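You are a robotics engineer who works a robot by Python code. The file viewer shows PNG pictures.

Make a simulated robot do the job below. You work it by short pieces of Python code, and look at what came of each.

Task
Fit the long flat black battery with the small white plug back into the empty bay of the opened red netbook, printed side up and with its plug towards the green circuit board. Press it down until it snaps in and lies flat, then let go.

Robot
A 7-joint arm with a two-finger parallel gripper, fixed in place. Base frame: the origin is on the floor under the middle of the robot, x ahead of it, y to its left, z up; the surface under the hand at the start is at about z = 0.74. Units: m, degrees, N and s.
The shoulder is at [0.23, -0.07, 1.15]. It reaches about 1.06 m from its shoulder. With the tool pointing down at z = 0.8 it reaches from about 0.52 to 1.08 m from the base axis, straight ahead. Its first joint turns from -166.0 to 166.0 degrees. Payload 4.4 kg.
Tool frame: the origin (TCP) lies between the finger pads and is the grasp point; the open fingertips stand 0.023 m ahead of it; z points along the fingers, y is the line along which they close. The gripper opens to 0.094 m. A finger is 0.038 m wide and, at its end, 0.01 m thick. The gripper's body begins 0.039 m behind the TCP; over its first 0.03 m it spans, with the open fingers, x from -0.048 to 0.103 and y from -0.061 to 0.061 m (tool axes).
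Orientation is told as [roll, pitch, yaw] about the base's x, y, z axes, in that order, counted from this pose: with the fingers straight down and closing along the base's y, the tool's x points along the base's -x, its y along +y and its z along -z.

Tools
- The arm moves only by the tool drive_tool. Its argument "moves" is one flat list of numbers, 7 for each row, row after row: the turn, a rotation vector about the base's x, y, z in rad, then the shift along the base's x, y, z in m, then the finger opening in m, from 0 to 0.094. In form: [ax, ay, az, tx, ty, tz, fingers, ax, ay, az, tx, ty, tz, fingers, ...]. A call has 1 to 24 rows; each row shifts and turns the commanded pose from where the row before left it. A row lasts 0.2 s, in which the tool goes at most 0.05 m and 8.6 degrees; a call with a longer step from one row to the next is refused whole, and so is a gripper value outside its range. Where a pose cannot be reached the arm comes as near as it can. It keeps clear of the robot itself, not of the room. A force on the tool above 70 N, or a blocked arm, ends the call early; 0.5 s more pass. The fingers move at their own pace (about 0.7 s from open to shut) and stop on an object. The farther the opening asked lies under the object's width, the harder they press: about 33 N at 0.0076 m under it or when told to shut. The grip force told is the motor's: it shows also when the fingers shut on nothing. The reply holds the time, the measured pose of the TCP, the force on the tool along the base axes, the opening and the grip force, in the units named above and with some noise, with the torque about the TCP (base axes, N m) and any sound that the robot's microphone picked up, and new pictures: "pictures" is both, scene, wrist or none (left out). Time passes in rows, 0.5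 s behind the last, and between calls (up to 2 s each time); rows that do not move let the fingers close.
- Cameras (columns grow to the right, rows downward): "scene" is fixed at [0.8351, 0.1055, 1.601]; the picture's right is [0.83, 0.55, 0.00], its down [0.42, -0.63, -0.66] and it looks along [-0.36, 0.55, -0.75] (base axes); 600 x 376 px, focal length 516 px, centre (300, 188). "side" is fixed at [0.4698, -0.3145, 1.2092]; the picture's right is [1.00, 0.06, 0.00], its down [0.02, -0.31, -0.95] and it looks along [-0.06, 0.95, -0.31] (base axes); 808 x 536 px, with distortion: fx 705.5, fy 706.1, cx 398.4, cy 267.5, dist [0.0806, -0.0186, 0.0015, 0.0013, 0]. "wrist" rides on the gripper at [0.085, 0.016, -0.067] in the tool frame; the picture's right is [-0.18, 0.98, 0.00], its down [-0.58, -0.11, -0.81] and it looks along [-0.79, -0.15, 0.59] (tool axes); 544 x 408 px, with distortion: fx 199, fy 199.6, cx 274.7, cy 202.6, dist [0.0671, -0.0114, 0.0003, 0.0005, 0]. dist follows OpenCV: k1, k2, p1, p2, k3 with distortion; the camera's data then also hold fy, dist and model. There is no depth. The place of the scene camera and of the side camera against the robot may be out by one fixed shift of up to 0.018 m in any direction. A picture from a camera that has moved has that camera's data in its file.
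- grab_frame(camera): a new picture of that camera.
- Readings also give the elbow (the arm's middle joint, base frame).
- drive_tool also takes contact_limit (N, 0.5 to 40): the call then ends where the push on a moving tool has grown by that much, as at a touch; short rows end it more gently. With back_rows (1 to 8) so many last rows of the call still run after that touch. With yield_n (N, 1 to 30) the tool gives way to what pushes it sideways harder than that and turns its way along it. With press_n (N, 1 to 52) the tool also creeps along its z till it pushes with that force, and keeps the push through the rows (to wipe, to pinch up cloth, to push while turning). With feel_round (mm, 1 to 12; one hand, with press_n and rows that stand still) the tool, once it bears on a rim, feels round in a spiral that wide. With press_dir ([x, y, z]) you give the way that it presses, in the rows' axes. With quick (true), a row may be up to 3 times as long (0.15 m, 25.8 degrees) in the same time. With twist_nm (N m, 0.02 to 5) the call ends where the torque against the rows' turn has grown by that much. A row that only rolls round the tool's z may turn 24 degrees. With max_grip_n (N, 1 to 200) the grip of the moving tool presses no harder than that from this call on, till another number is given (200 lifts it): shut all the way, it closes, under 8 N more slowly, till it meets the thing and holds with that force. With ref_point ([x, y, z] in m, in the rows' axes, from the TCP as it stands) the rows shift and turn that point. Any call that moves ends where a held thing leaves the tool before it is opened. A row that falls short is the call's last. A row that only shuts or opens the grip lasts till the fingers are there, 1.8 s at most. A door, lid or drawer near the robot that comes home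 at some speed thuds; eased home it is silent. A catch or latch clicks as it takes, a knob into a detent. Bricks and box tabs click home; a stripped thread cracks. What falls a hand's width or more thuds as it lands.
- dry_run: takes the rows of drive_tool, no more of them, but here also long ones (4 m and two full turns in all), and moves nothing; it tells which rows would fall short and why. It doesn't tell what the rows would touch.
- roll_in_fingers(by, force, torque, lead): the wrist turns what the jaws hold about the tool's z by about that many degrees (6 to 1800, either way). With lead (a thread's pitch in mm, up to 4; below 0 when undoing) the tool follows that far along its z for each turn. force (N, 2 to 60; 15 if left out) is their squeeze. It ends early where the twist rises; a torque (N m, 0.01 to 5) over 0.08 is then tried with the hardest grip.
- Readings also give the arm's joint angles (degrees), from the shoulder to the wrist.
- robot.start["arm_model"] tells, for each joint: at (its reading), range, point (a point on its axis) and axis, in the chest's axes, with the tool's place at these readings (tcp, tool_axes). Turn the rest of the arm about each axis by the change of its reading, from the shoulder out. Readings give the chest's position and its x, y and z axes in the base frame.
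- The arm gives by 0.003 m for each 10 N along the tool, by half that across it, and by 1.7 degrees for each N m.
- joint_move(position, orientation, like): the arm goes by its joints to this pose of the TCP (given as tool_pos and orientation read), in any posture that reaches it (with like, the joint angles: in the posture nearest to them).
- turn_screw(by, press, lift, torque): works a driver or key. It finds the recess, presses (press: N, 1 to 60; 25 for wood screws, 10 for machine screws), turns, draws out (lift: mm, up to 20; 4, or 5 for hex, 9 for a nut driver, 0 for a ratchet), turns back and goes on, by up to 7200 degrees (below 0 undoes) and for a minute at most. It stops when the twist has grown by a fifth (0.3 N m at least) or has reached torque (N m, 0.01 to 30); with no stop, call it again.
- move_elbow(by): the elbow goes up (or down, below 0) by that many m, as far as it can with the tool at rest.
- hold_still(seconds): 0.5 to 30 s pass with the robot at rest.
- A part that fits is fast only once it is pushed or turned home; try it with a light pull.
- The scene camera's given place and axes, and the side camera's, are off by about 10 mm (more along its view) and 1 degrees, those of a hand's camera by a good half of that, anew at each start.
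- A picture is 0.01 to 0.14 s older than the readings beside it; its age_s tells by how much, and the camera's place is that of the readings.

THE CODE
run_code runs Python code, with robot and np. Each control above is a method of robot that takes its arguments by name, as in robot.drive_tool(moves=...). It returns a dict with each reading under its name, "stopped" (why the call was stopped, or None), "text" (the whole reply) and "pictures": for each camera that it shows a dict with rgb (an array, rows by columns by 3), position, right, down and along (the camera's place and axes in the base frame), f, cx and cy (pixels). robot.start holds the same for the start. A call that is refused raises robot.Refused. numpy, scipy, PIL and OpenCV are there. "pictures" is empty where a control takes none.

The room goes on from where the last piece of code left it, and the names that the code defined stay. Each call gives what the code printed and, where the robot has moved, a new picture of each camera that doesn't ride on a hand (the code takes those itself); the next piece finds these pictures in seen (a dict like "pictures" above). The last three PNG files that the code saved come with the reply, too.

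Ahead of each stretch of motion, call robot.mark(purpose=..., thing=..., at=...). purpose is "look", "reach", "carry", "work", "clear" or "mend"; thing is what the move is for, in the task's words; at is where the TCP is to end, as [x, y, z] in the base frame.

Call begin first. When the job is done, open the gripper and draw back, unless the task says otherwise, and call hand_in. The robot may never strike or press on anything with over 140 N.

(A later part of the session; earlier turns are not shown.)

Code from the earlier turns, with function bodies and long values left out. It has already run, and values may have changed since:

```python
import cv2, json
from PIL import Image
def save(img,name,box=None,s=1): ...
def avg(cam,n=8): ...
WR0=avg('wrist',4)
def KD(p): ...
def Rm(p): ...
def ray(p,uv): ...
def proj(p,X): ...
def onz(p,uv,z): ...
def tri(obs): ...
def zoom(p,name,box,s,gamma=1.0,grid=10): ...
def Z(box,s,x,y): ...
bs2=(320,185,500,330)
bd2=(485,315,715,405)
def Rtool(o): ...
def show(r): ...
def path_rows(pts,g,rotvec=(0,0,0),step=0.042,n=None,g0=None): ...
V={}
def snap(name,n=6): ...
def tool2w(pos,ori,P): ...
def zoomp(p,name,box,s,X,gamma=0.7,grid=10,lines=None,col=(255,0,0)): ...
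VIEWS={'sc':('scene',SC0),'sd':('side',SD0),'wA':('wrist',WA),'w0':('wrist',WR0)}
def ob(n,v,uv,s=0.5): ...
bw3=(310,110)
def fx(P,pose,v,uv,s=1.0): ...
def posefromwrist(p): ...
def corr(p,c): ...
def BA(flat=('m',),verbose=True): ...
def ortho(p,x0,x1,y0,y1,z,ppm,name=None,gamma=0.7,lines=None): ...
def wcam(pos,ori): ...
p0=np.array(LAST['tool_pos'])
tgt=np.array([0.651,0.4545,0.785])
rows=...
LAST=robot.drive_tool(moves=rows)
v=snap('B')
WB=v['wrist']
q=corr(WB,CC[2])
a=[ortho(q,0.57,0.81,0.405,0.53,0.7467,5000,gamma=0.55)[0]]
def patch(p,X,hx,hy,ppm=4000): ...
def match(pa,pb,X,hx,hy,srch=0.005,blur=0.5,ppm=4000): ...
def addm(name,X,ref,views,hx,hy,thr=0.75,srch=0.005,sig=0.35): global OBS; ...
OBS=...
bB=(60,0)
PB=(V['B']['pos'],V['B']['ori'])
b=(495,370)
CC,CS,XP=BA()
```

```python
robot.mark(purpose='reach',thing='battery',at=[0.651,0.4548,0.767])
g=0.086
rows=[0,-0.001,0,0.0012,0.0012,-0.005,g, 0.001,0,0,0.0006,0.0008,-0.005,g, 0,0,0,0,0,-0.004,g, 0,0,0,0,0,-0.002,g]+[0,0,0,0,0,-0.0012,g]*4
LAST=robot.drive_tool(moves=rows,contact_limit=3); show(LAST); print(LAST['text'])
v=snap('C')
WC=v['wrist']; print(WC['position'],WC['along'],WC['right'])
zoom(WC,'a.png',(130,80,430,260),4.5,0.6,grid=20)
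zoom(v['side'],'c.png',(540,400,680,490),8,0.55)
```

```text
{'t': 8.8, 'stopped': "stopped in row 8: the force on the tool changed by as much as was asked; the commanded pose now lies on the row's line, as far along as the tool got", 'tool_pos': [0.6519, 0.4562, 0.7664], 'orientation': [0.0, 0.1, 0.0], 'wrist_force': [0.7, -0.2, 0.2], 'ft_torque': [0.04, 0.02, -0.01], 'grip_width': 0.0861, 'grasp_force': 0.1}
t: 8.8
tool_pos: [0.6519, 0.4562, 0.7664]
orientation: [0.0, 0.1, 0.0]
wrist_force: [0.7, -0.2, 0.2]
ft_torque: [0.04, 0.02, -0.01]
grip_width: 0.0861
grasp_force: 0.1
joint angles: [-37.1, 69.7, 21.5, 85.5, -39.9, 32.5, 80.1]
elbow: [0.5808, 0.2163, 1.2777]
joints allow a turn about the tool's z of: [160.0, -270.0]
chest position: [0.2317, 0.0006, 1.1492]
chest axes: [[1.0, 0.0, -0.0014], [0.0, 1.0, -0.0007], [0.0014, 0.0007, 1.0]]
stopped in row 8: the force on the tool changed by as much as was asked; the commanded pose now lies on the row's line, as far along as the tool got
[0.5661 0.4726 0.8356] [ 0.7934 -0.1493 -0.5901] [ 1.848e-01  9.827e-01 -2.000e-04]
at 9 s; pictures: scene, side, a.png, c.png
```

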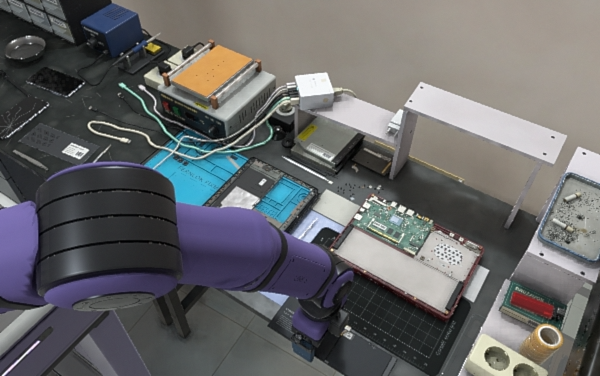

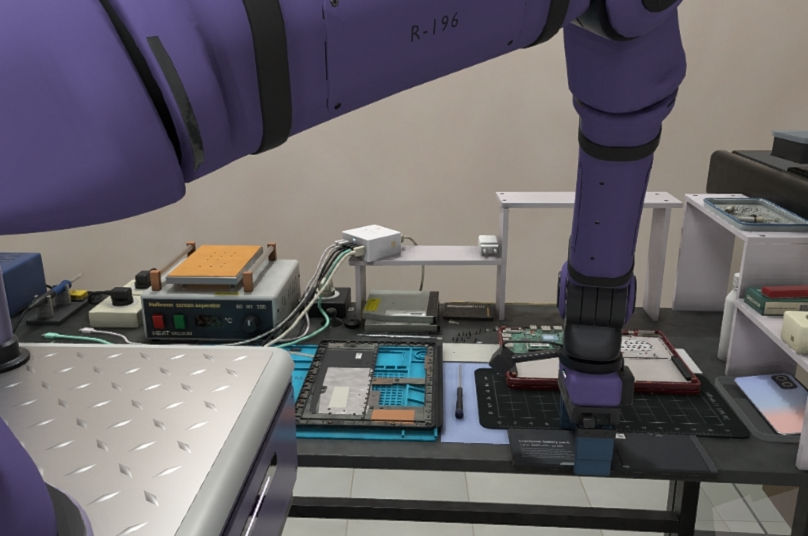

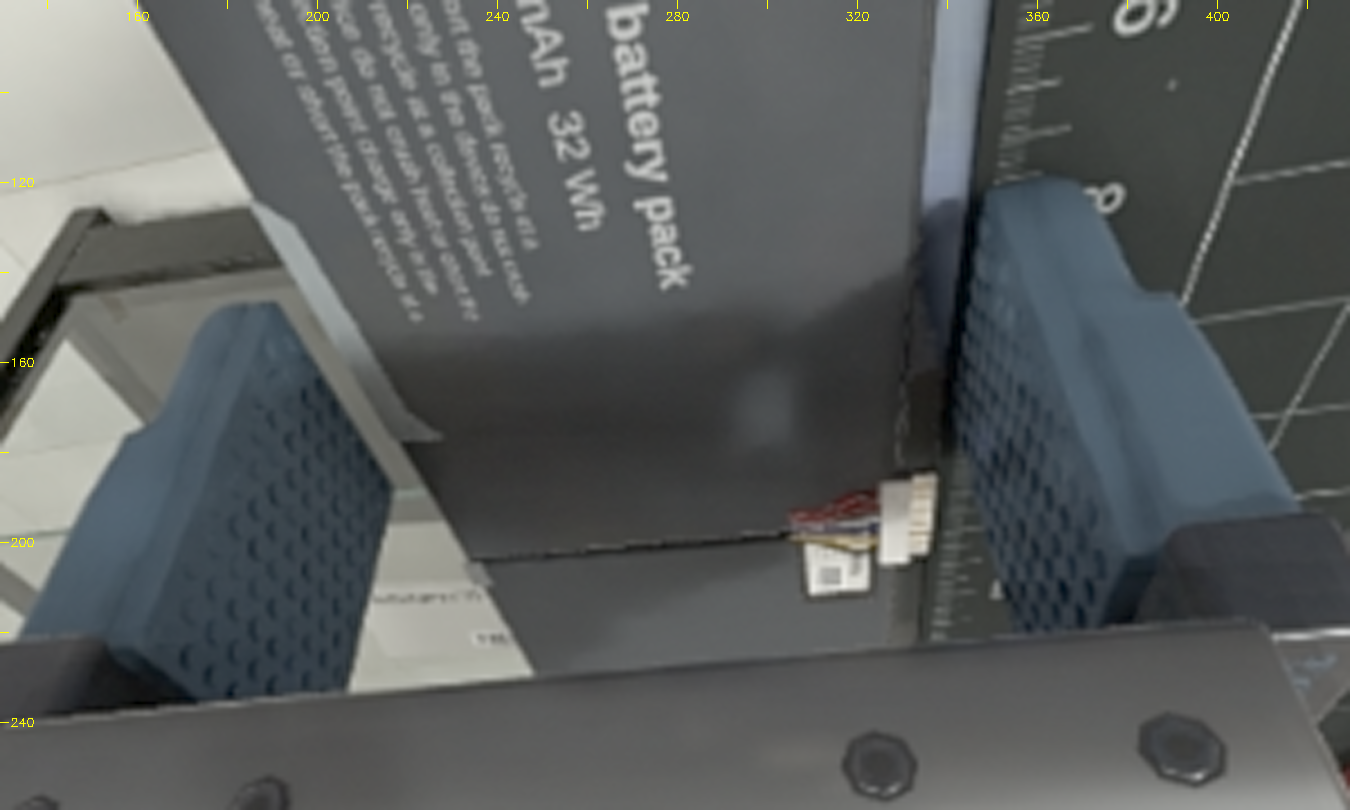

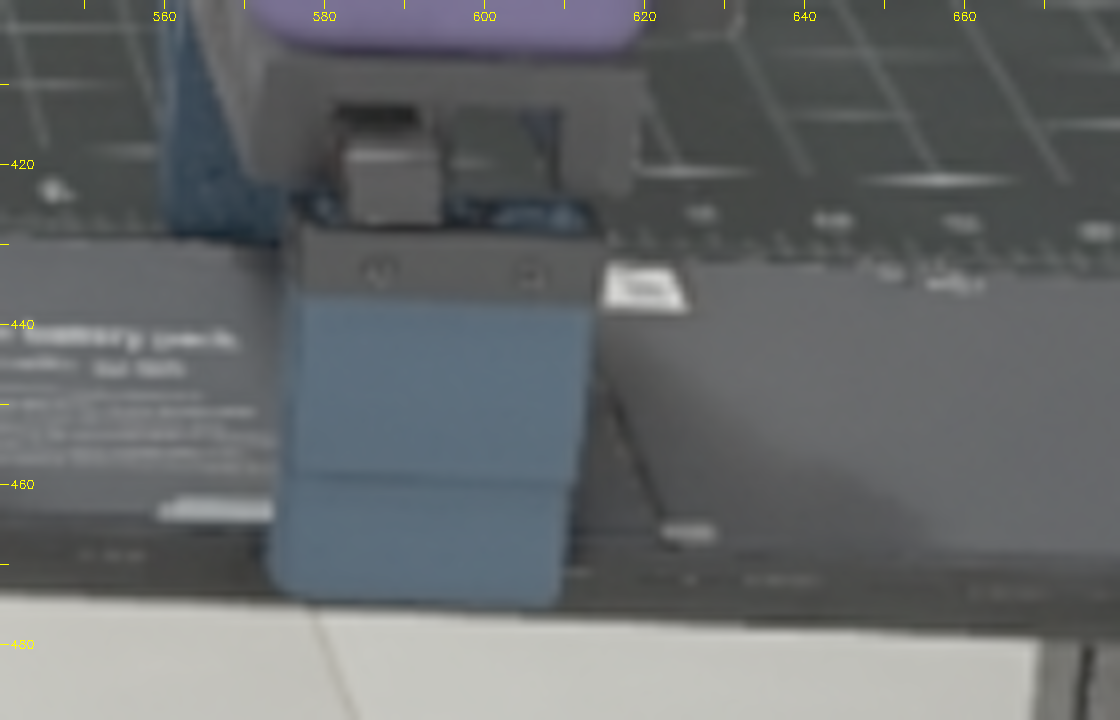

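```python
LAST=robot.drive_tool(moves=[0,0,0,-0.0003,-0.0008,0.0004,0.080, 0,0,0,0,0,0,0.060, 0,0,0,0,0,0,0.060],max_grip_n=26); show(LAST)
v=snap('D')
WD=v['wrist']; print(WD['position'],WD['along'],WD['right'])
zoom(WD,'a.png',(130,80,430,260),4.5,0.6,grid=20)
zoom(v['side'],'c.png',(495,400,735,490),6,0.55)
```

```text
{'t': 9.7, 'stopped': None, 'tool_pos': [0.6515, 0.4559, 0.7667], 'orientation': [0.3, -0.1, 0.0], 'wrist_force': [-0.2, -0.5, 0.3], 'ft_torque': [-0.02, 0.05, 0.02], 'grip_width': 0.0747, 'grasp_force': 26.6}
[0.5662 0.4706 0.8348] [ 0.794  -0.1453 -0.5902] [0.1837 0.983  0.0052]
at 10 s; pictures: scene, side, a.png, c.png
```

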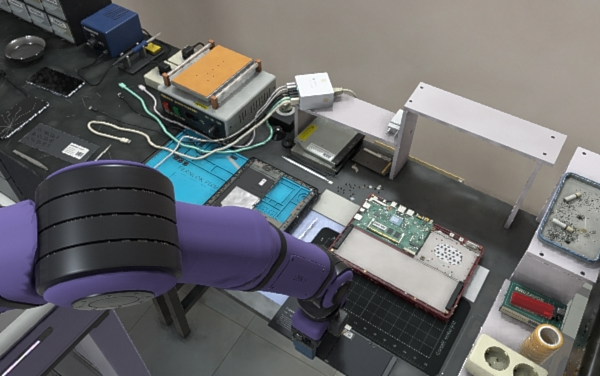

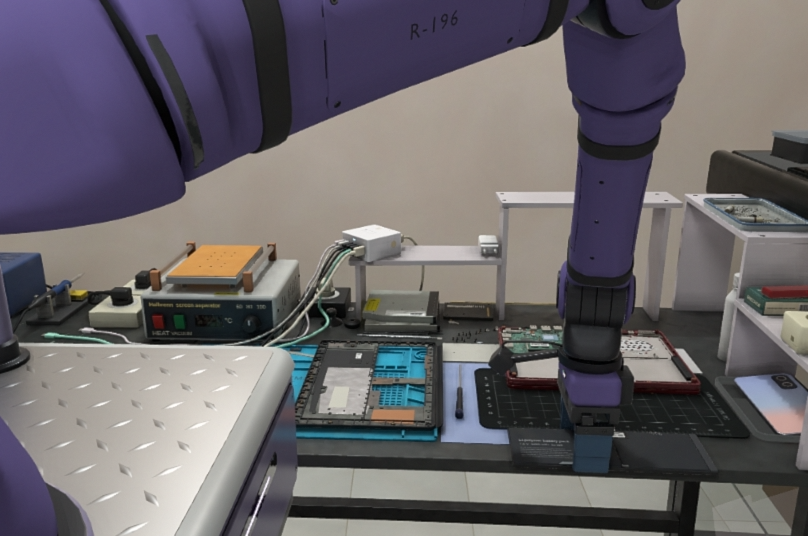

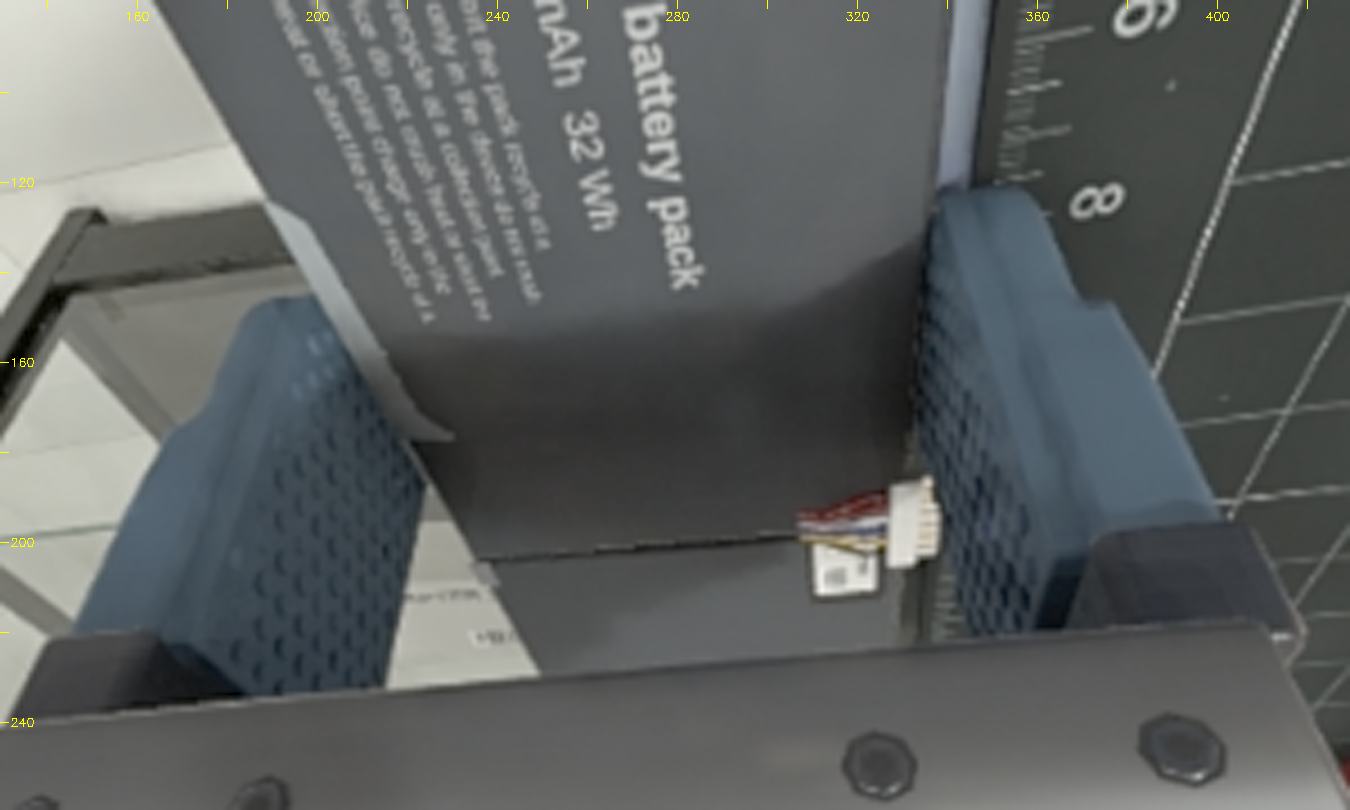

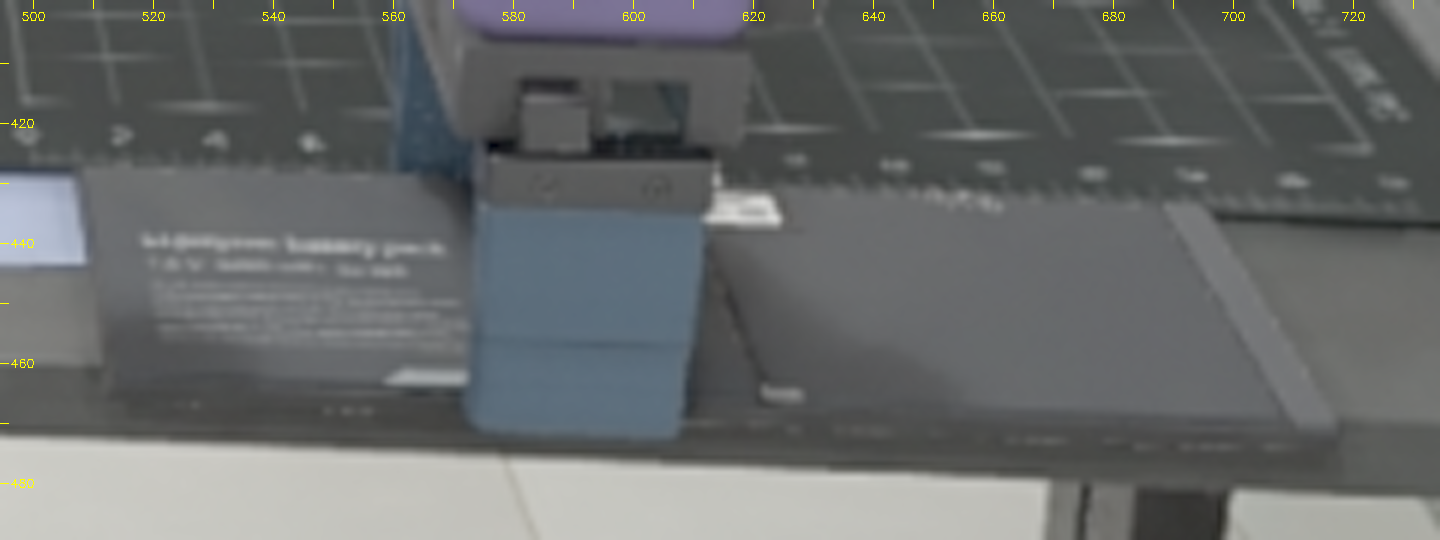

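```python
robot.mark(purpose='carry',thing='battery',at=[0.679,0.651,0.785])
p0=np.array([0.6514,0.4555,0.7667])
tgt=np.array([0.668,0.555,0.808])
rows=path_rows([p0,p0+[0,0,0.03],[0.655,0.48,0.808],tgt],0.060,n=9)
print(np.array(rows).reshape(-1,7)[:,3:6].round(4))
LAST=robot.drive_tool(moves=rows); show(LAST)
v=snap('E')
WE=v['wrist']; print(WE['position'],WE['along'],WE['right'])
zoom(WE,'a.png',(60,0,544,260),2.8,0.65,grid=20)
zoom(v['side'],'c.png',(485,330,735,440),6,0.55)
```

```text
[[0.0001 0.0004 0.0065]
 [0.0007 0.0044 0.0123]
 [0.0019 0.012  0.0108]
 [0.0025 0.0151 0.0058]
 [0.0026 0.0159 0.0031]
 [0.0027 0.0161 0.0017]
 [0.0028 0.0162 0.0008]
 [0.0022 0.0129 0.0003]
 [0.0011 0.0065 0.    ]]
{'t': 12.1, 'stopped': None, 'tool_pos': [0.6666, 0.5544, 0.8068], 'orientation': [0.3, -0.1, 0.0], 'wrist_force': [-0.5, -0.4, -2.0], 'ft_torque': [0.03, 0.07, 0.01], 'grip_width': 0.0747, 'grasp_force': 26.5}
[0.5805 0.5698 0.8751] [ 0.7946 -0.1473 -0.5891] [0.1856 0.9827 0.0046]
at 12 s; pictures: scene, side, a.png, c.png
```

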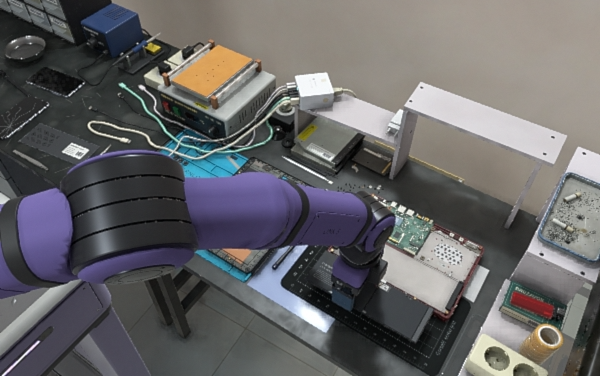

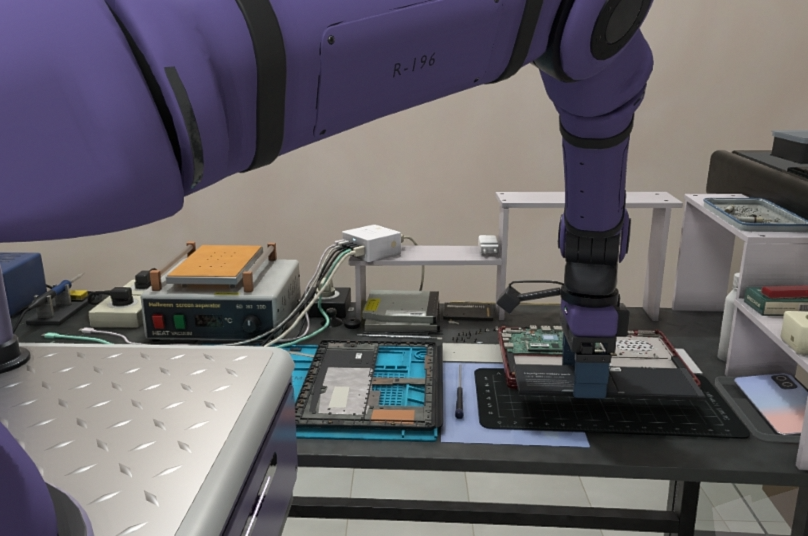

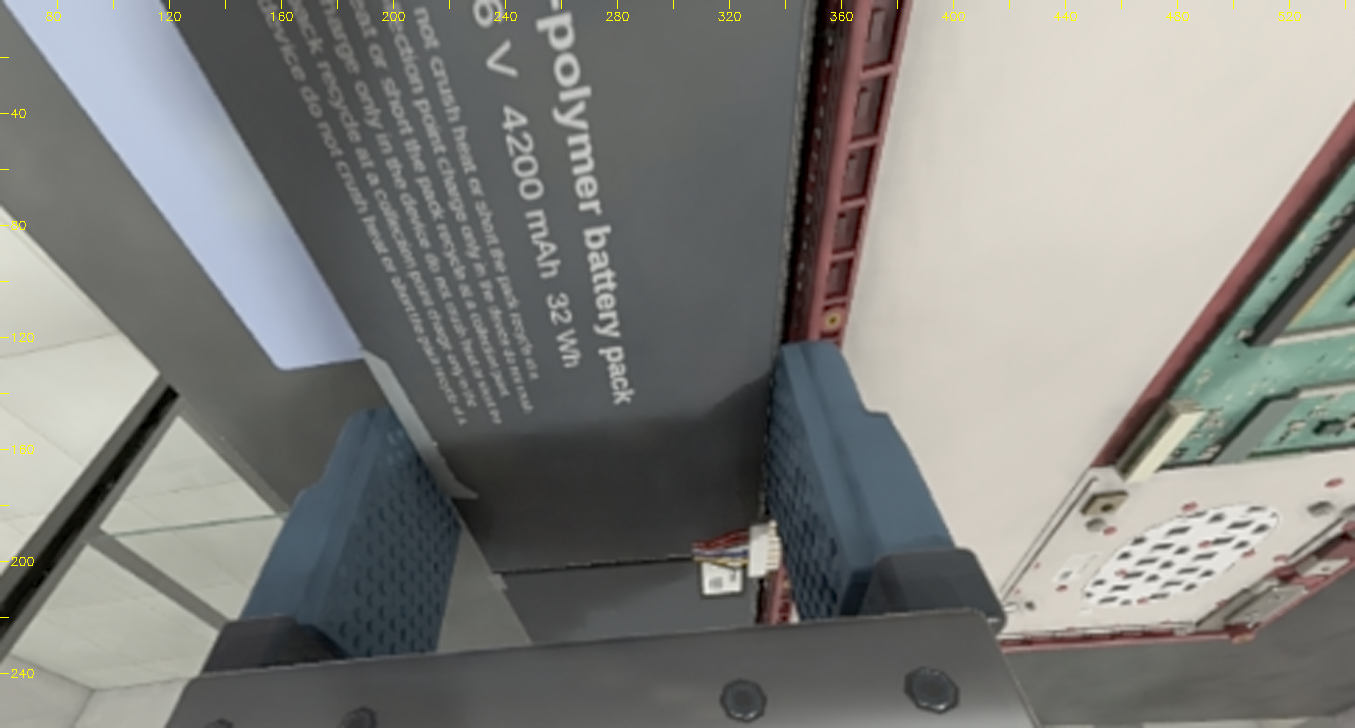

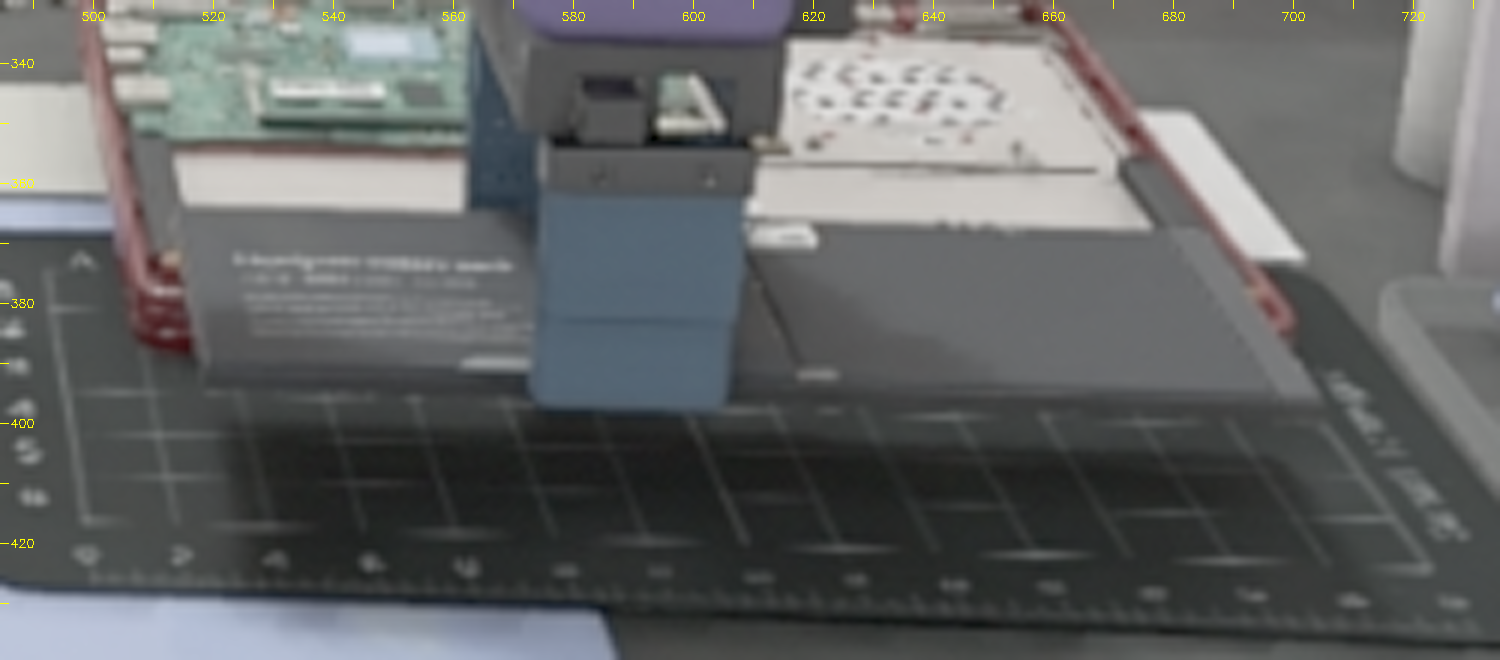

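```python
for nm,W in(('wC',WC),('wE',WE)):
    VIEWS[nm]=('wrist',W); CS[nm]=corr(W,CC[2])
def addv(name,ref,v,hx,hy,srch=0.005,thr=0.75):
    X=XP[name]; d,mx=match(CS[ref],CS[v],X,hx,hy,srch)
    print(name,v,None if d is None else (d[:2]*1000).round(1),round(mx,2))
    if mx>thr:
        OBS[:]=[o for o in OBS if not(o[0]==name and o[1]==v)]
        ob(name,v,proj(CS[v],X+d)[0],0.35)
for k,hx,hy in(('m6',.005,.005),('mg0',.006,.006),('mg1',.006,.006),('mg6',.006,.006),('mg3',.006,.006),('bat_t2',.012,.009),('bat_t1',.006,.009),('bat_lab',.008,.007)): addv(k,'wB','wC',hx,hy)
zoom(WE,'a.png',(330,0,544,140),6.5,0.8)
zoom(WE,'b.png',(380,120,544,245),8,1.0)
a=[ortho(CS[v],0.60,0.85,0.595,0.73,0.757,5500,gamma=0.9)[0] for v in ('wE','wA')]
Image.fromarray(np.vstack(a)).save('c.png')
```

```text
m6 wC [-0.4  0.6] 0.99
mg0 wC [-0.4  0.9] 0.98
mg1 wC [0.  0.9] 0.99
mg6 wC [-0.4  0.8] 0.99
mg3 wC [-0.2  1.1] 0.99
bat_t2 wC [-0.2  0.1] 0.99
bat_t1 wC [-0.5  0.2] 0.99
bat_lab wC [1.  0.3] 0.99
at 12 s; pictures: a.png, b.png, c.png
```

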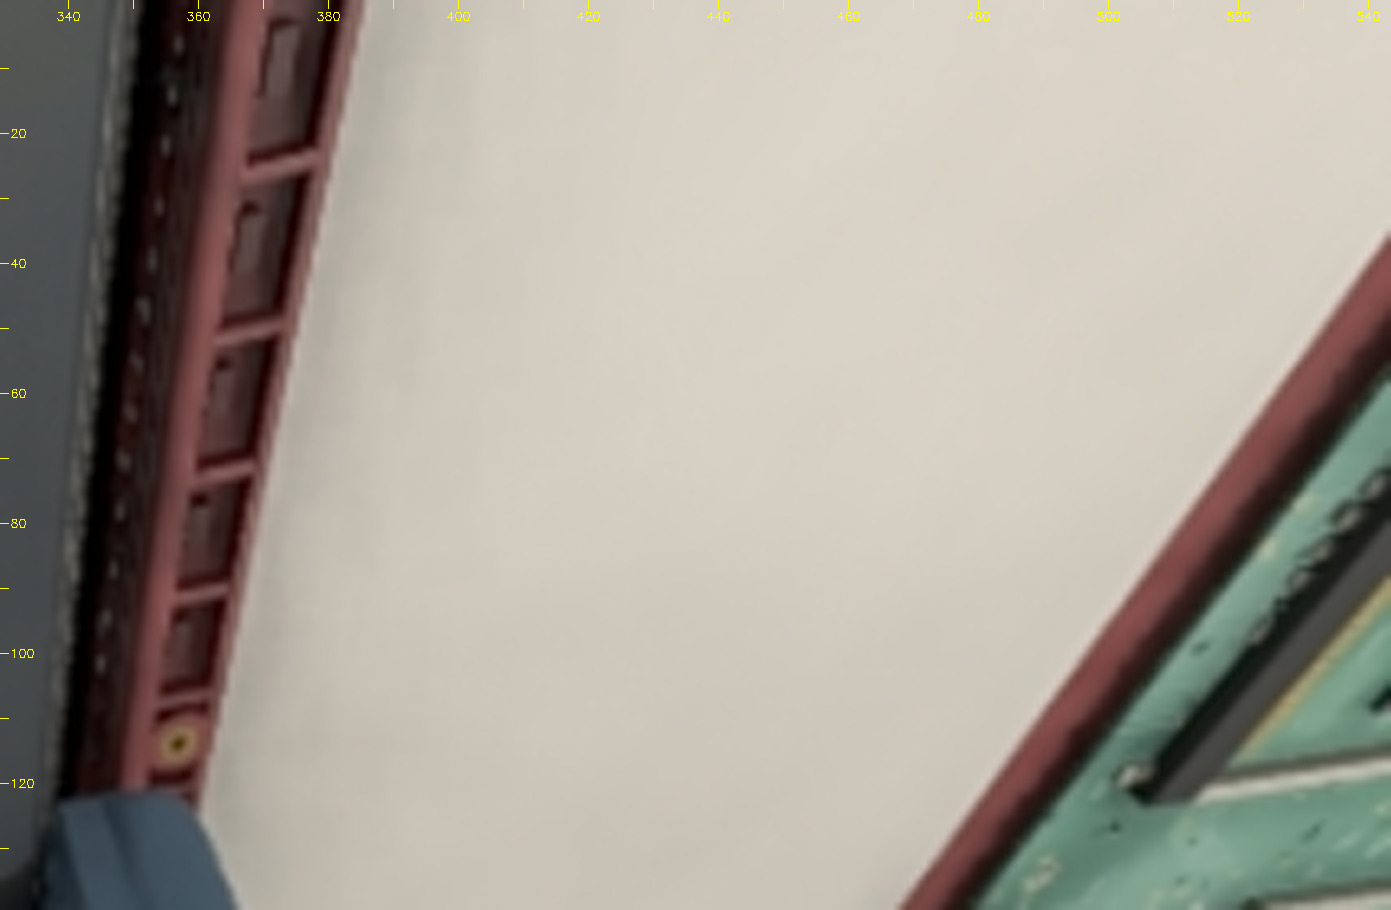

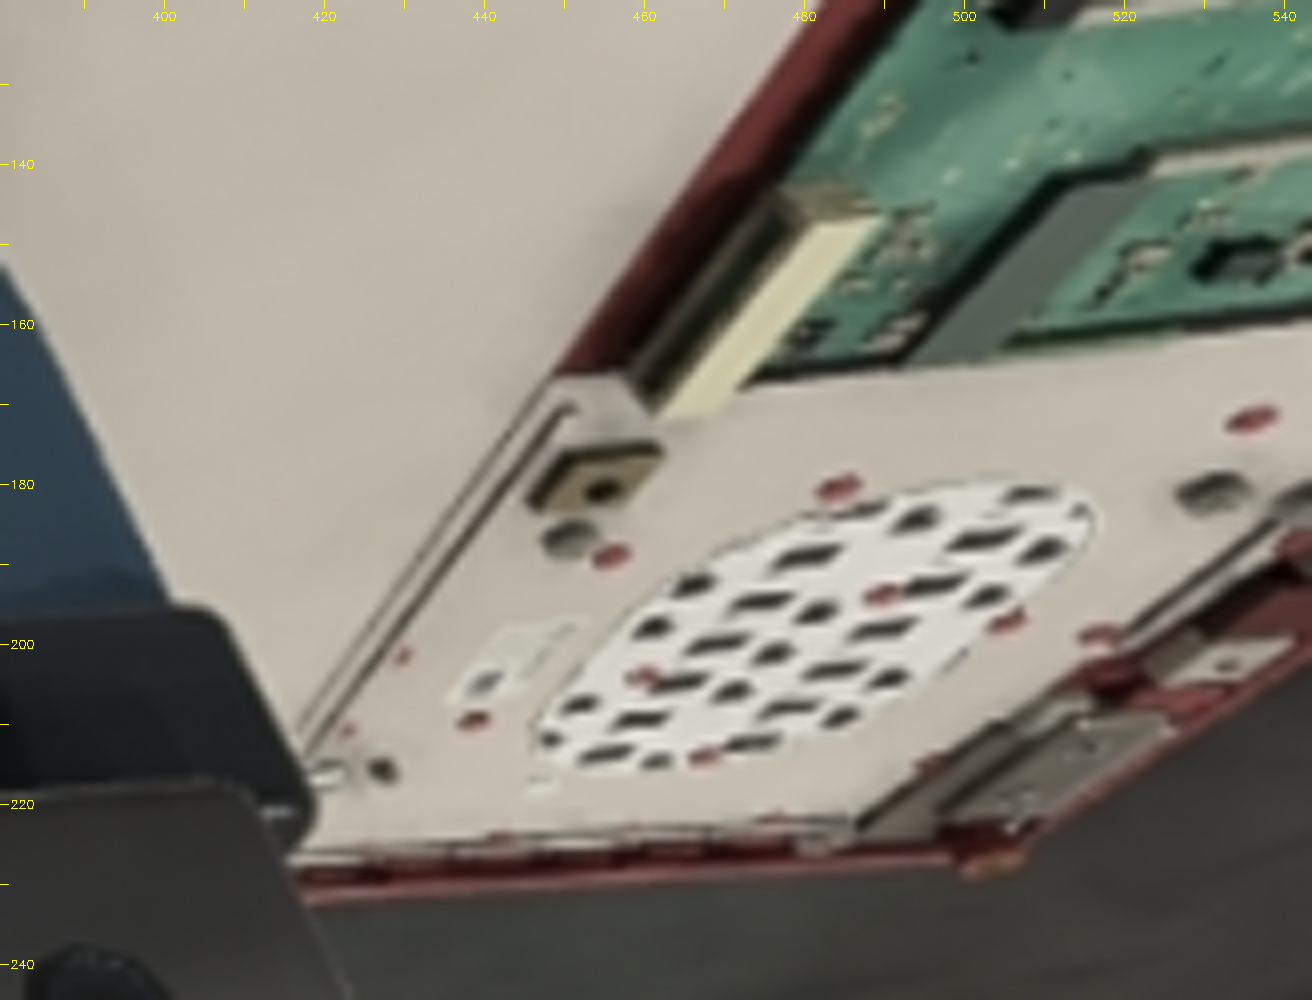

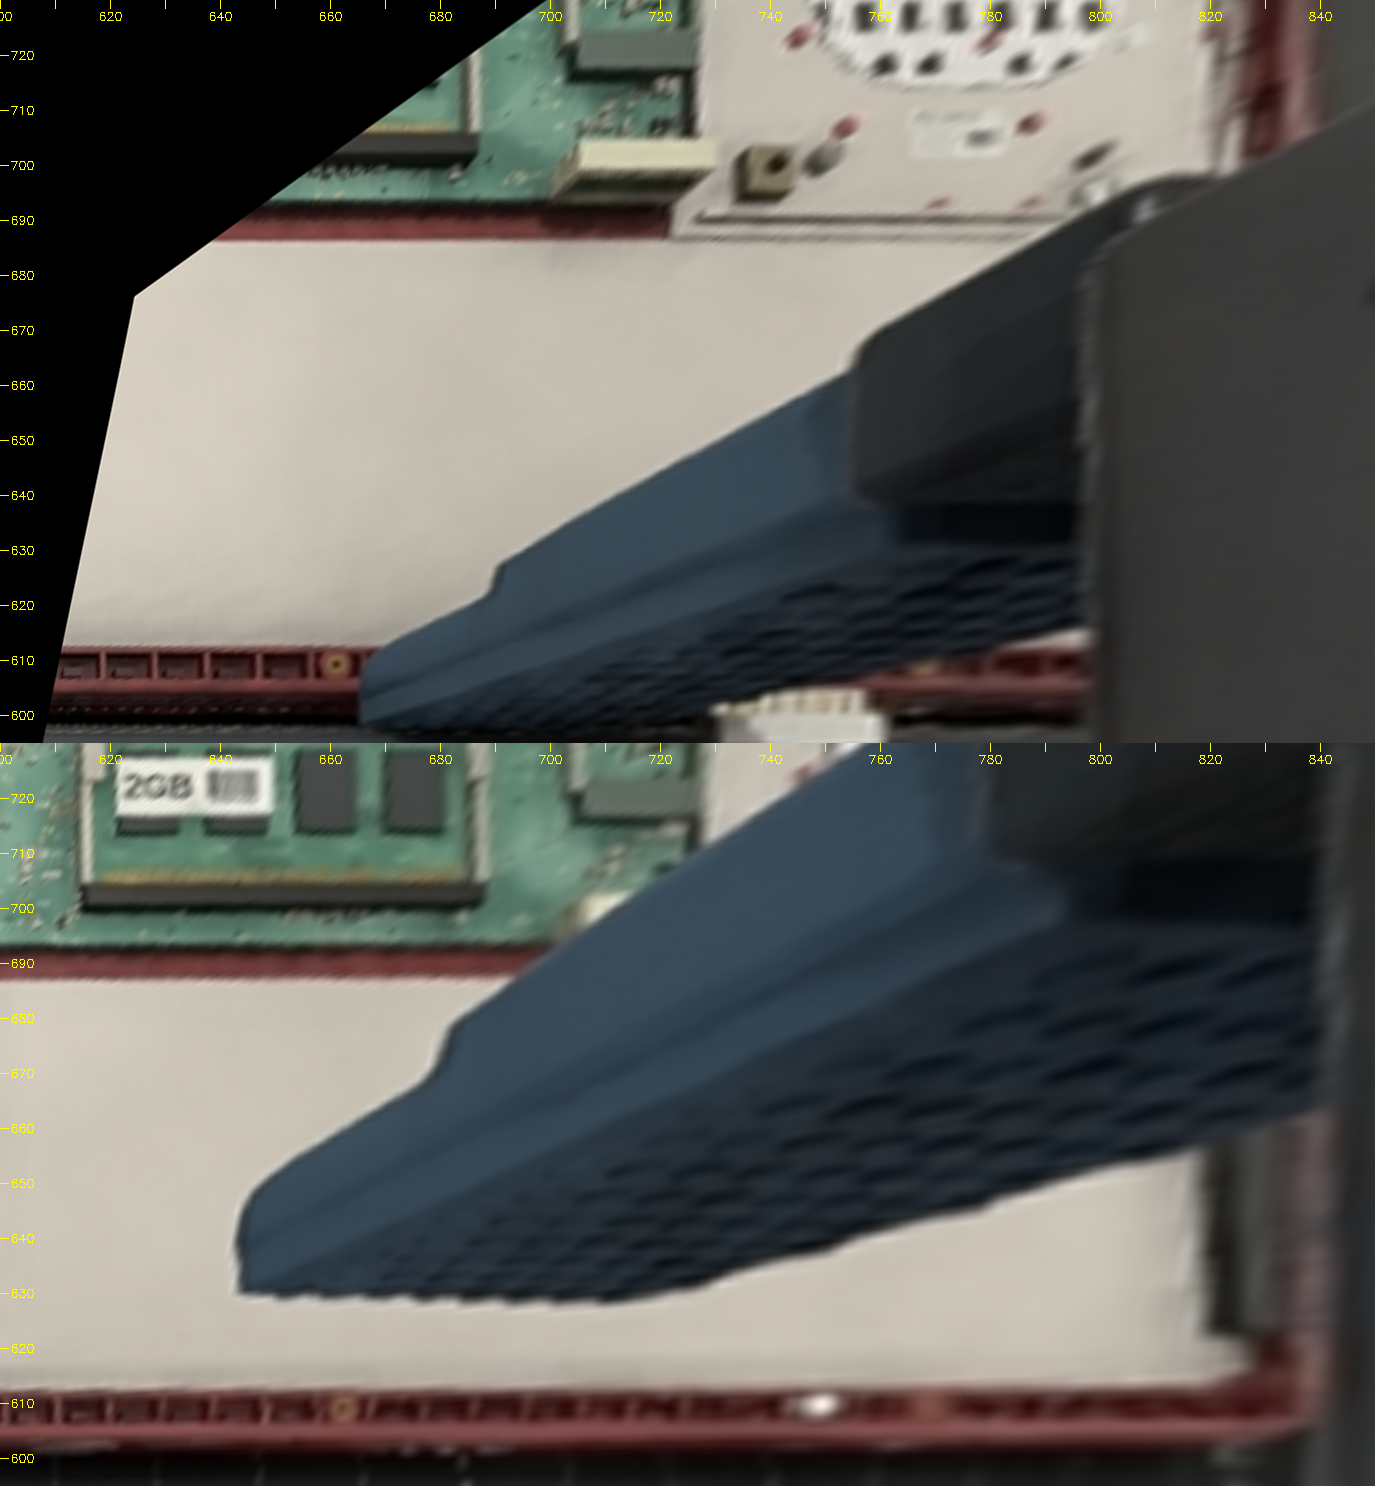

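```python
bE1=(330,0); bE2=(380,120)
ob('brass2','wE',Z(bE1,6.5,178,744),0.35)
ob('sq','wE',Z(bE2,8,597,480),0.8)
# red dots
ob('red1','wE',Z(bE2,8,1251,419)); ob('red1','wA',Z(bw3,6,881,375)); ob('red1','sc',Z(bs2,7,816,377),.7); ob('red1','sd',Z(bd2,6,734,146),.7)
ob('red2','wE',Z(bE2,8,838,488)); ob('red2','sc',Z(bs2,7,783,462),.7); ob('red2','sd',Z(bd2,6,780,197),.7); ob('red2','wA',Z(bw3,6,692,412),1)
ob('red3','wE',Z(bE2,8,610,556)); ob('red3','sc',Z(bs2,7,787,518),.7); ob('red3','sd',Z(bd2,6,829,225),.7)
ob('red4','wE',Z(bE2,8,474,721)); ob('red4','sc',Z(bs2,7,900,573),.7); ob('red4','sd',Z(bd2,6,967,229),.7)
ob('hole1','wE',Z(bE2,8,1213,494),.7); ob('hole1','wA',Z(bw3,6,877,410),.7); ob('hole1','sc',Z(bs2,7,852,387),.7)
ob('screw_fr','wE',Z(bE2,8,990,866),.7); ob('screw_fr','sc',Z(bs2,7,1125,436),.7)
ob('ramc','wE',Z(bE1,6.5,1148,804),.7); ob('ramc','wA',Z(bw3,6,675,209),.7)
for i,x in enumerate((0.6185,0.628,0.6373,0.647)):
    addm(f'rib{i}',[x,0.609,0.7585],'wA',['wE'],0.004,0.0045,srch=0.003)
addm('brd1',[0.694,0.702,0.756],'wA',['wE'],0.006,0.006,srch=0.004)
addm('brd2',[0.706,0.72,0.756],'wA',['wE'],0.006,0.005,srch=0.004)
CC,CS,XP=BA(verbose=False)
print(CC.round(4))
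for k in XP:
    if not(k[0]=='m' and k not in('m0','m28')): print(k,XP[k].round(4),[(v,*np.round(proj(CS[v],XP[k])[0]-uv,1).tolist()) for n,v,uv,_ in OBS if n==k])
for v in CS: print(v,CS[v]['position'].round(4), (CS[v]['position']-corr(VIEWS[v][1],CC[2])['position']).round(4))
```

```text
rib0 | wE [-0.8  0.1] 0.97
rib1 | wE [-1.   0.1] 0.97
rib2 | wE [-0.8  0.1] 0.97
rib3 | wE [-1. -0.] 0.99
brd1 | wE [-1.2  1. ] 0.93
brd2 | wE [-1.1  1. ] 0.97
[[ 0.009  -0.0038 -0.0232  0.0116  0.002   0.0049]
 [ 0.0124 -0.0116  0.0123  0.001   0.0013 -0.0053]
 [ 0.0011  0.0039 -0.0011 -0.0012 -0.0036  0.0145]]
bat_lab [0.7023 0.4815 0.7484] [('wA', 0.1, 0.1), ('wB', -0.1, 0.0), ('sc', -0.1, -0.1), ('sd', 0.2, -0.0), ('wC', 0.0, -0.3)]
bat_t1 [0.5981 0.4589 0.7483] [('wA', -0.2, 0.0), ('wB', 0.1, -0.0), ('sc', 0.0, -0.1), ('wC', -0.0, 0.0)]
bat_t2 [0.628  0.4591 0.7482] [('wA', -0.1, 0.0), ('wB', 0.0, 0.1), ('sc', -0.2, -0.2), ('wC', 0.0, -0.0)]
bat_t3 [0.7405 0.4871 0.7484] [('wA', 0.0, -0.1), ('wB', -0.1, -0.1), ('sc', 0.4, -0.1)]
brass2 [0.661  0.6087 0.7583] [('wA', 0.1, -0.3), ('sc', 0.1, -0.3), ('sd', -0.1, 0.2), ('wE', -0.1, 0.1)]
brd1 [0.6904 0.6993 0.7593] [('wA', -0.0, -0.0), ('wE', 0.0, 0.0)]
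brd2 [0.7023 0.7171 0.7591] [('wA', -0.0, -0.0), ('wE', 0.0, 0.0)]
c_far_left [0.5663 0.491  0.7474] [('sc', -0.1, -0.3), ('sd', -0.4, 0.3), ('wA', 0.1, 0.3)]
c_far_right [0.7909 0.4915 0.7479] [('sc', 0.2, 0.7), ('sd', -0.5, -0.1), ('wA', 0.2, 0.3)]
c_near_left [0.5666 0.4178 0.7448] [('sc', -0.5, 0.1), ('sd', 1.0, -0.3), ('wA', 0.0, -0.5)]
c_near_right [0.7916 0.4186 0.7455] [('wA', 0.0, 0.0), ('sd', -0.0, 0.0)]
chip [0.6543 0.7532 0.7578] [('sc', -0.1, -0.3), ('sd', -0.0, 0.3), ('wA', 0.1, 0.6)]
chipA [0.6574 0.7197 0.7589] [('sc', 0.0, 0.0), ('sd', -0.0, 0.0), ('wA', -0.0, 0.0)]
chipB [0.6736 0.7202 0.7586] [('sc', 0.1, -0.0), ('sd', -0.1, -0.0), ('wA', -0.0, -0.0)]
hole1 [0.7541 0.761  0.7562] [('wE', 0.0, -0.2), ('wA', -0.1, 0.2), ('sc', 0.1, -0.3)]
label_l [0.6198 0.419  0.7464] [('sc', 0.6, -0.6), ('sd', 1.0, -0.0), ('wA', -0.5, -0.7)]
label_r [0.6577 0.4251 0.7473] [('sc', 0.3, 0.1), ('sd', -0.2, -0.0), ('wB', -0.0, -0.0)]
m0 [0.5572 0.5117 0.7438] [('wA', -0.1, -0.1), ('sc', 0.0, 0.3), ('sd', 0.1, -0.4)]
m28 [0.8358 0.5122 0.7438] [('wA', 0.2, 0.1), ('sd', -0.1, 0.2)]
plug [0.6858 0.4931 0.7489] [('sc', -0.0, 0.1), ('sd', -0.3, 0.2), ('wA', 0.2, 0.4)]
ramc [0.6836 0.6977 0.761 ] [('wE', -0.0, -0.0), ('wA', 0.0, 0.0)]
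red1 [0.7439 0.7579 0.7548] [('wE', 0.0, 0.0), ('wA', 0.1, 0.0), ('sc', -0.2, 0.2), ('sd', 0.1, 0.1)]
red2 [0.7483 0.7257 0.755 ] [('wE', 0.0, 0.0), ('sc', -0.1, 0.1), ('sd', -0.0, 0.1), ('wA', 0.1, 0.0)]
red3 [0.7568 0.7089 0.7551] [('wE', 0.1, 0.0), ('sc', -0.2, -0.0), ('sd', 0.2, 0.2)]
red4 [0.7907 0.7095 0.7553] [('wE', 0.0, -0.1), ('sc', -0.2, 0.1), ('sd', 0.3, -0.1)]
rib0 [0.6183 0.6088 0.7587] [('wA', 0.0, 0.0), ('wE', -0.0, -0.0)]
rib1 [0.6273 0.6086 0.7593] [('wA', -0.0, -0.0), ('wE', 0.0, 0.0)]
rib2 [0.637  0.6088 0.7587] [('wA', 0.0, 0.0), ('wE', -0.0, -0.0)]
rib3 [0.6464 0.6086 0.759 ] [('wA', -0.1, -0.0), ('wE', 0.0, 0.0)]
screw_fl [0.5826 0.7838 0.7611] [('sc', 0.0, 0.0), ('sd', -0.0, -0.0)]
screw_fr [0.8268 0.7816 0.7632] [('wE', 0.1, 0.0), ('sc', -0.0, 0.4)]
screw_nl [0.5842 0.6116 0.7637] [('sc', -0.0, 0.1), ('sd', 0.2, -0.1), ('wA', -0.0, -0.1)]
screw_nr [0.827  0.6134 0.7627] [('sc', -0.0, -0.1), ('sd', 0.1, 0.0)]
spkL_far_in [0.5902 0.6894 0.7589] [('sc', 0.2, 0.5), ('sd', 0.3, -0.4), ('wA', -0.1, -0.2)]
spkR_far_in [0.8209 0.6885 0.7601] [('sc', -0.1, -0.3), ('sd', 0.2, 0.1)]
sq [0.7401 0.699  0.7568] [('sc', 0.0, -0.1), ('sd', 0.0, 0.0), ('wE', -0.1, -0.0)]
sticker [0.6921 0.4192 0.7472] [('sc', 0.2, 0.0), ('sd', -0.1, 0.0), ('wB', -0.2, 0.0)]
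white_front [0.7472 0.6095 0.7586] [('sc', 0.0, 0.1), ('sd', -0.2, -0.1), ('wA', 0.1, 0.2), ('wB', -0.2, -0.2)]
sc [0.8495 0.1001 1.621 ] [ 0.0115 -0.0029  0.0217]
sd [ 0.4812 -0.2985  1.2164] [0.0102 0.0183 0.0106]
wA [0.5165 0.5727 0.9414] [0.0002 0.0001 0.0007]
w0 [-0.035   0.6271  1.1132] [0. 0. 0.]
wB [0.5648 0.4699 0.8585] [-0.0008  0.0001 -0.0004]
wC [0.5681 0.4732 0.8388] [ 0.0005 -0.0002 -0.0006]
wE [0.5823 0.5705 0.8792] [ 0.0002 -0.0001  0.0003]
at 12 s; pictures: none, as the robot has not moved
```

```python
from scipy.ndimage import map_coordinates
def prof(p,X):
    uv=proj(p,X); return np.stack([map_coordinates(p['f32'][...,c],[uv[:,1],uv[:,0]],order=1) for c in range(3)],1)
def edge_y(p,x,y0,y1,z,ch=1,hx=0.004):
    ys=np.arange(y0,y1,0.00005); I=0
    xs=np.linspace(x-hx,x+hx,17)
    for xx in xs: I=I+prof(p,np.c_[np.full(len(ys),xx),ys,np.full(len(ys),z)])[:,ch]/len(xs)
    from scipy.ndimage import gaussian_filter1d
    g=np.abs(gaussian_filter1d(I,8,order=1)); i=g.argmax(); m=g>0.5*g[i]
    lo=i
    while lo>0 and m[lo-1]: lo-=1
    hi=i
    while hi<len(g)-1 and m[hi+1]: hi+=1
    return (ys[lo:hi+1]*g[lo:hi+1]).sum()/g[lo:hi+1].sum()
print('near wall inner top edge @z=.7587')
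for v,xs in(('wA',np.arange(.60,.82,.02)),('wE',[.62,.635,.65,.66]),('sc',np.arange(.60,.82,.02)),('sd',np.arange(.60,.82,.04))):
    print(v,[round(edge_y(CS[v],x,0.6105 if v!='sd' else 0.605,0.616 if v!='sd' else 0.622,0.7587)*1000,1) for x in xs])
print('far edge floor @z=.755')
for v,xs in(('wA',np.arange(.60,.69,.02)),('wE',[.65,.665,.68,.695,.71]),('sc',np.arange(.60,.72,.02)),('sd',np.arange(.60,.72,.02))):
    print(v,[round(edge_y(CS[v],x,0.683 if v!='sd' else 0.675,0.691 if v!='sd' else 0.695,0.755)*1000,1) for x in xs], 'slope',round((0.688-CS[v]['position'][1])/(CS[v]['position'][2]-0.755),2))
a=[ortho(CS[v],0.57,0.85,0.66,0.72,0.755,5000,gamma=1.2)[0] for v in ('wE','wA','sc','sd')]
Image.fromarray(np.vstack(a)).save('a.png')
zb=CS['wE']['position'][2]-(CS['wC']['position'][2]-0.7478)-0.0003
print(zb)
a=[ortho(CS[v],0.57,0.83,0.505,0.605,zb,5000,gamma=.55)[0] for v in ('wE',)]+[ortho(corr(V['E']['scene'],CC[0]),0.57,0.83,0.505,0.605,zb,5000,gamma=.55)[0]]
Image.fromarray(np.vstack(a)).save('b.png')
```

```text
near wall inner top edge @z=.7587
wA [np.float64(611.7), np.float64(611.8), np.float64(611.9), np.float64(612.1), np.float64(612.0), np.float64(612.0), np.float64(612.0), np.float64(612.3), np.float64(612.2), np.float64(612.5), np.float64(612.4)]
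wE [np.float64(611.6), np.float64(611.6), np.float64(611.7), np.float64(611.8)]
sc [np.float64(611.7), np.float64(611.8), np.float64(611.8), np.float64(612.0), np.float64(611.7), np.float64(611.7), np.float64(611.8), np.float64(611.8), np.float64(612.0), np.float64(611.9), np.float64(611.9)]
sd [np.float64(610.4), np.float64(610.7), np.float64(610.5), np.float64(610.3), np.float64(610.4), np.float64(611.0)]
far edge floor @z=.755
wA [np.float64(687.7), np.float64(687.9), np.float64(688.0), np.float64(688.1), np.float64(688.3)] slope 0.62
wE [np.float64(687.9), np.float64(688.0), np.float64(688.1), np.float64(688.1), np.float64(688.3)] slope 0.95
sc [np.float64(688.6), np.float64(688.5), np.float64(688.5), np.float64(688.7), np.float64(688.6), np.float64(688.7)] slope 0.68
sd [np.float64(688.4), np.float64(687.7), np.float64(688.3), np.float64(688.8), np.float64(687.8), np.float64(688.5)] slope 2.14
0.7878578462118214
at 12 s; pictures: a.png, b.png
```

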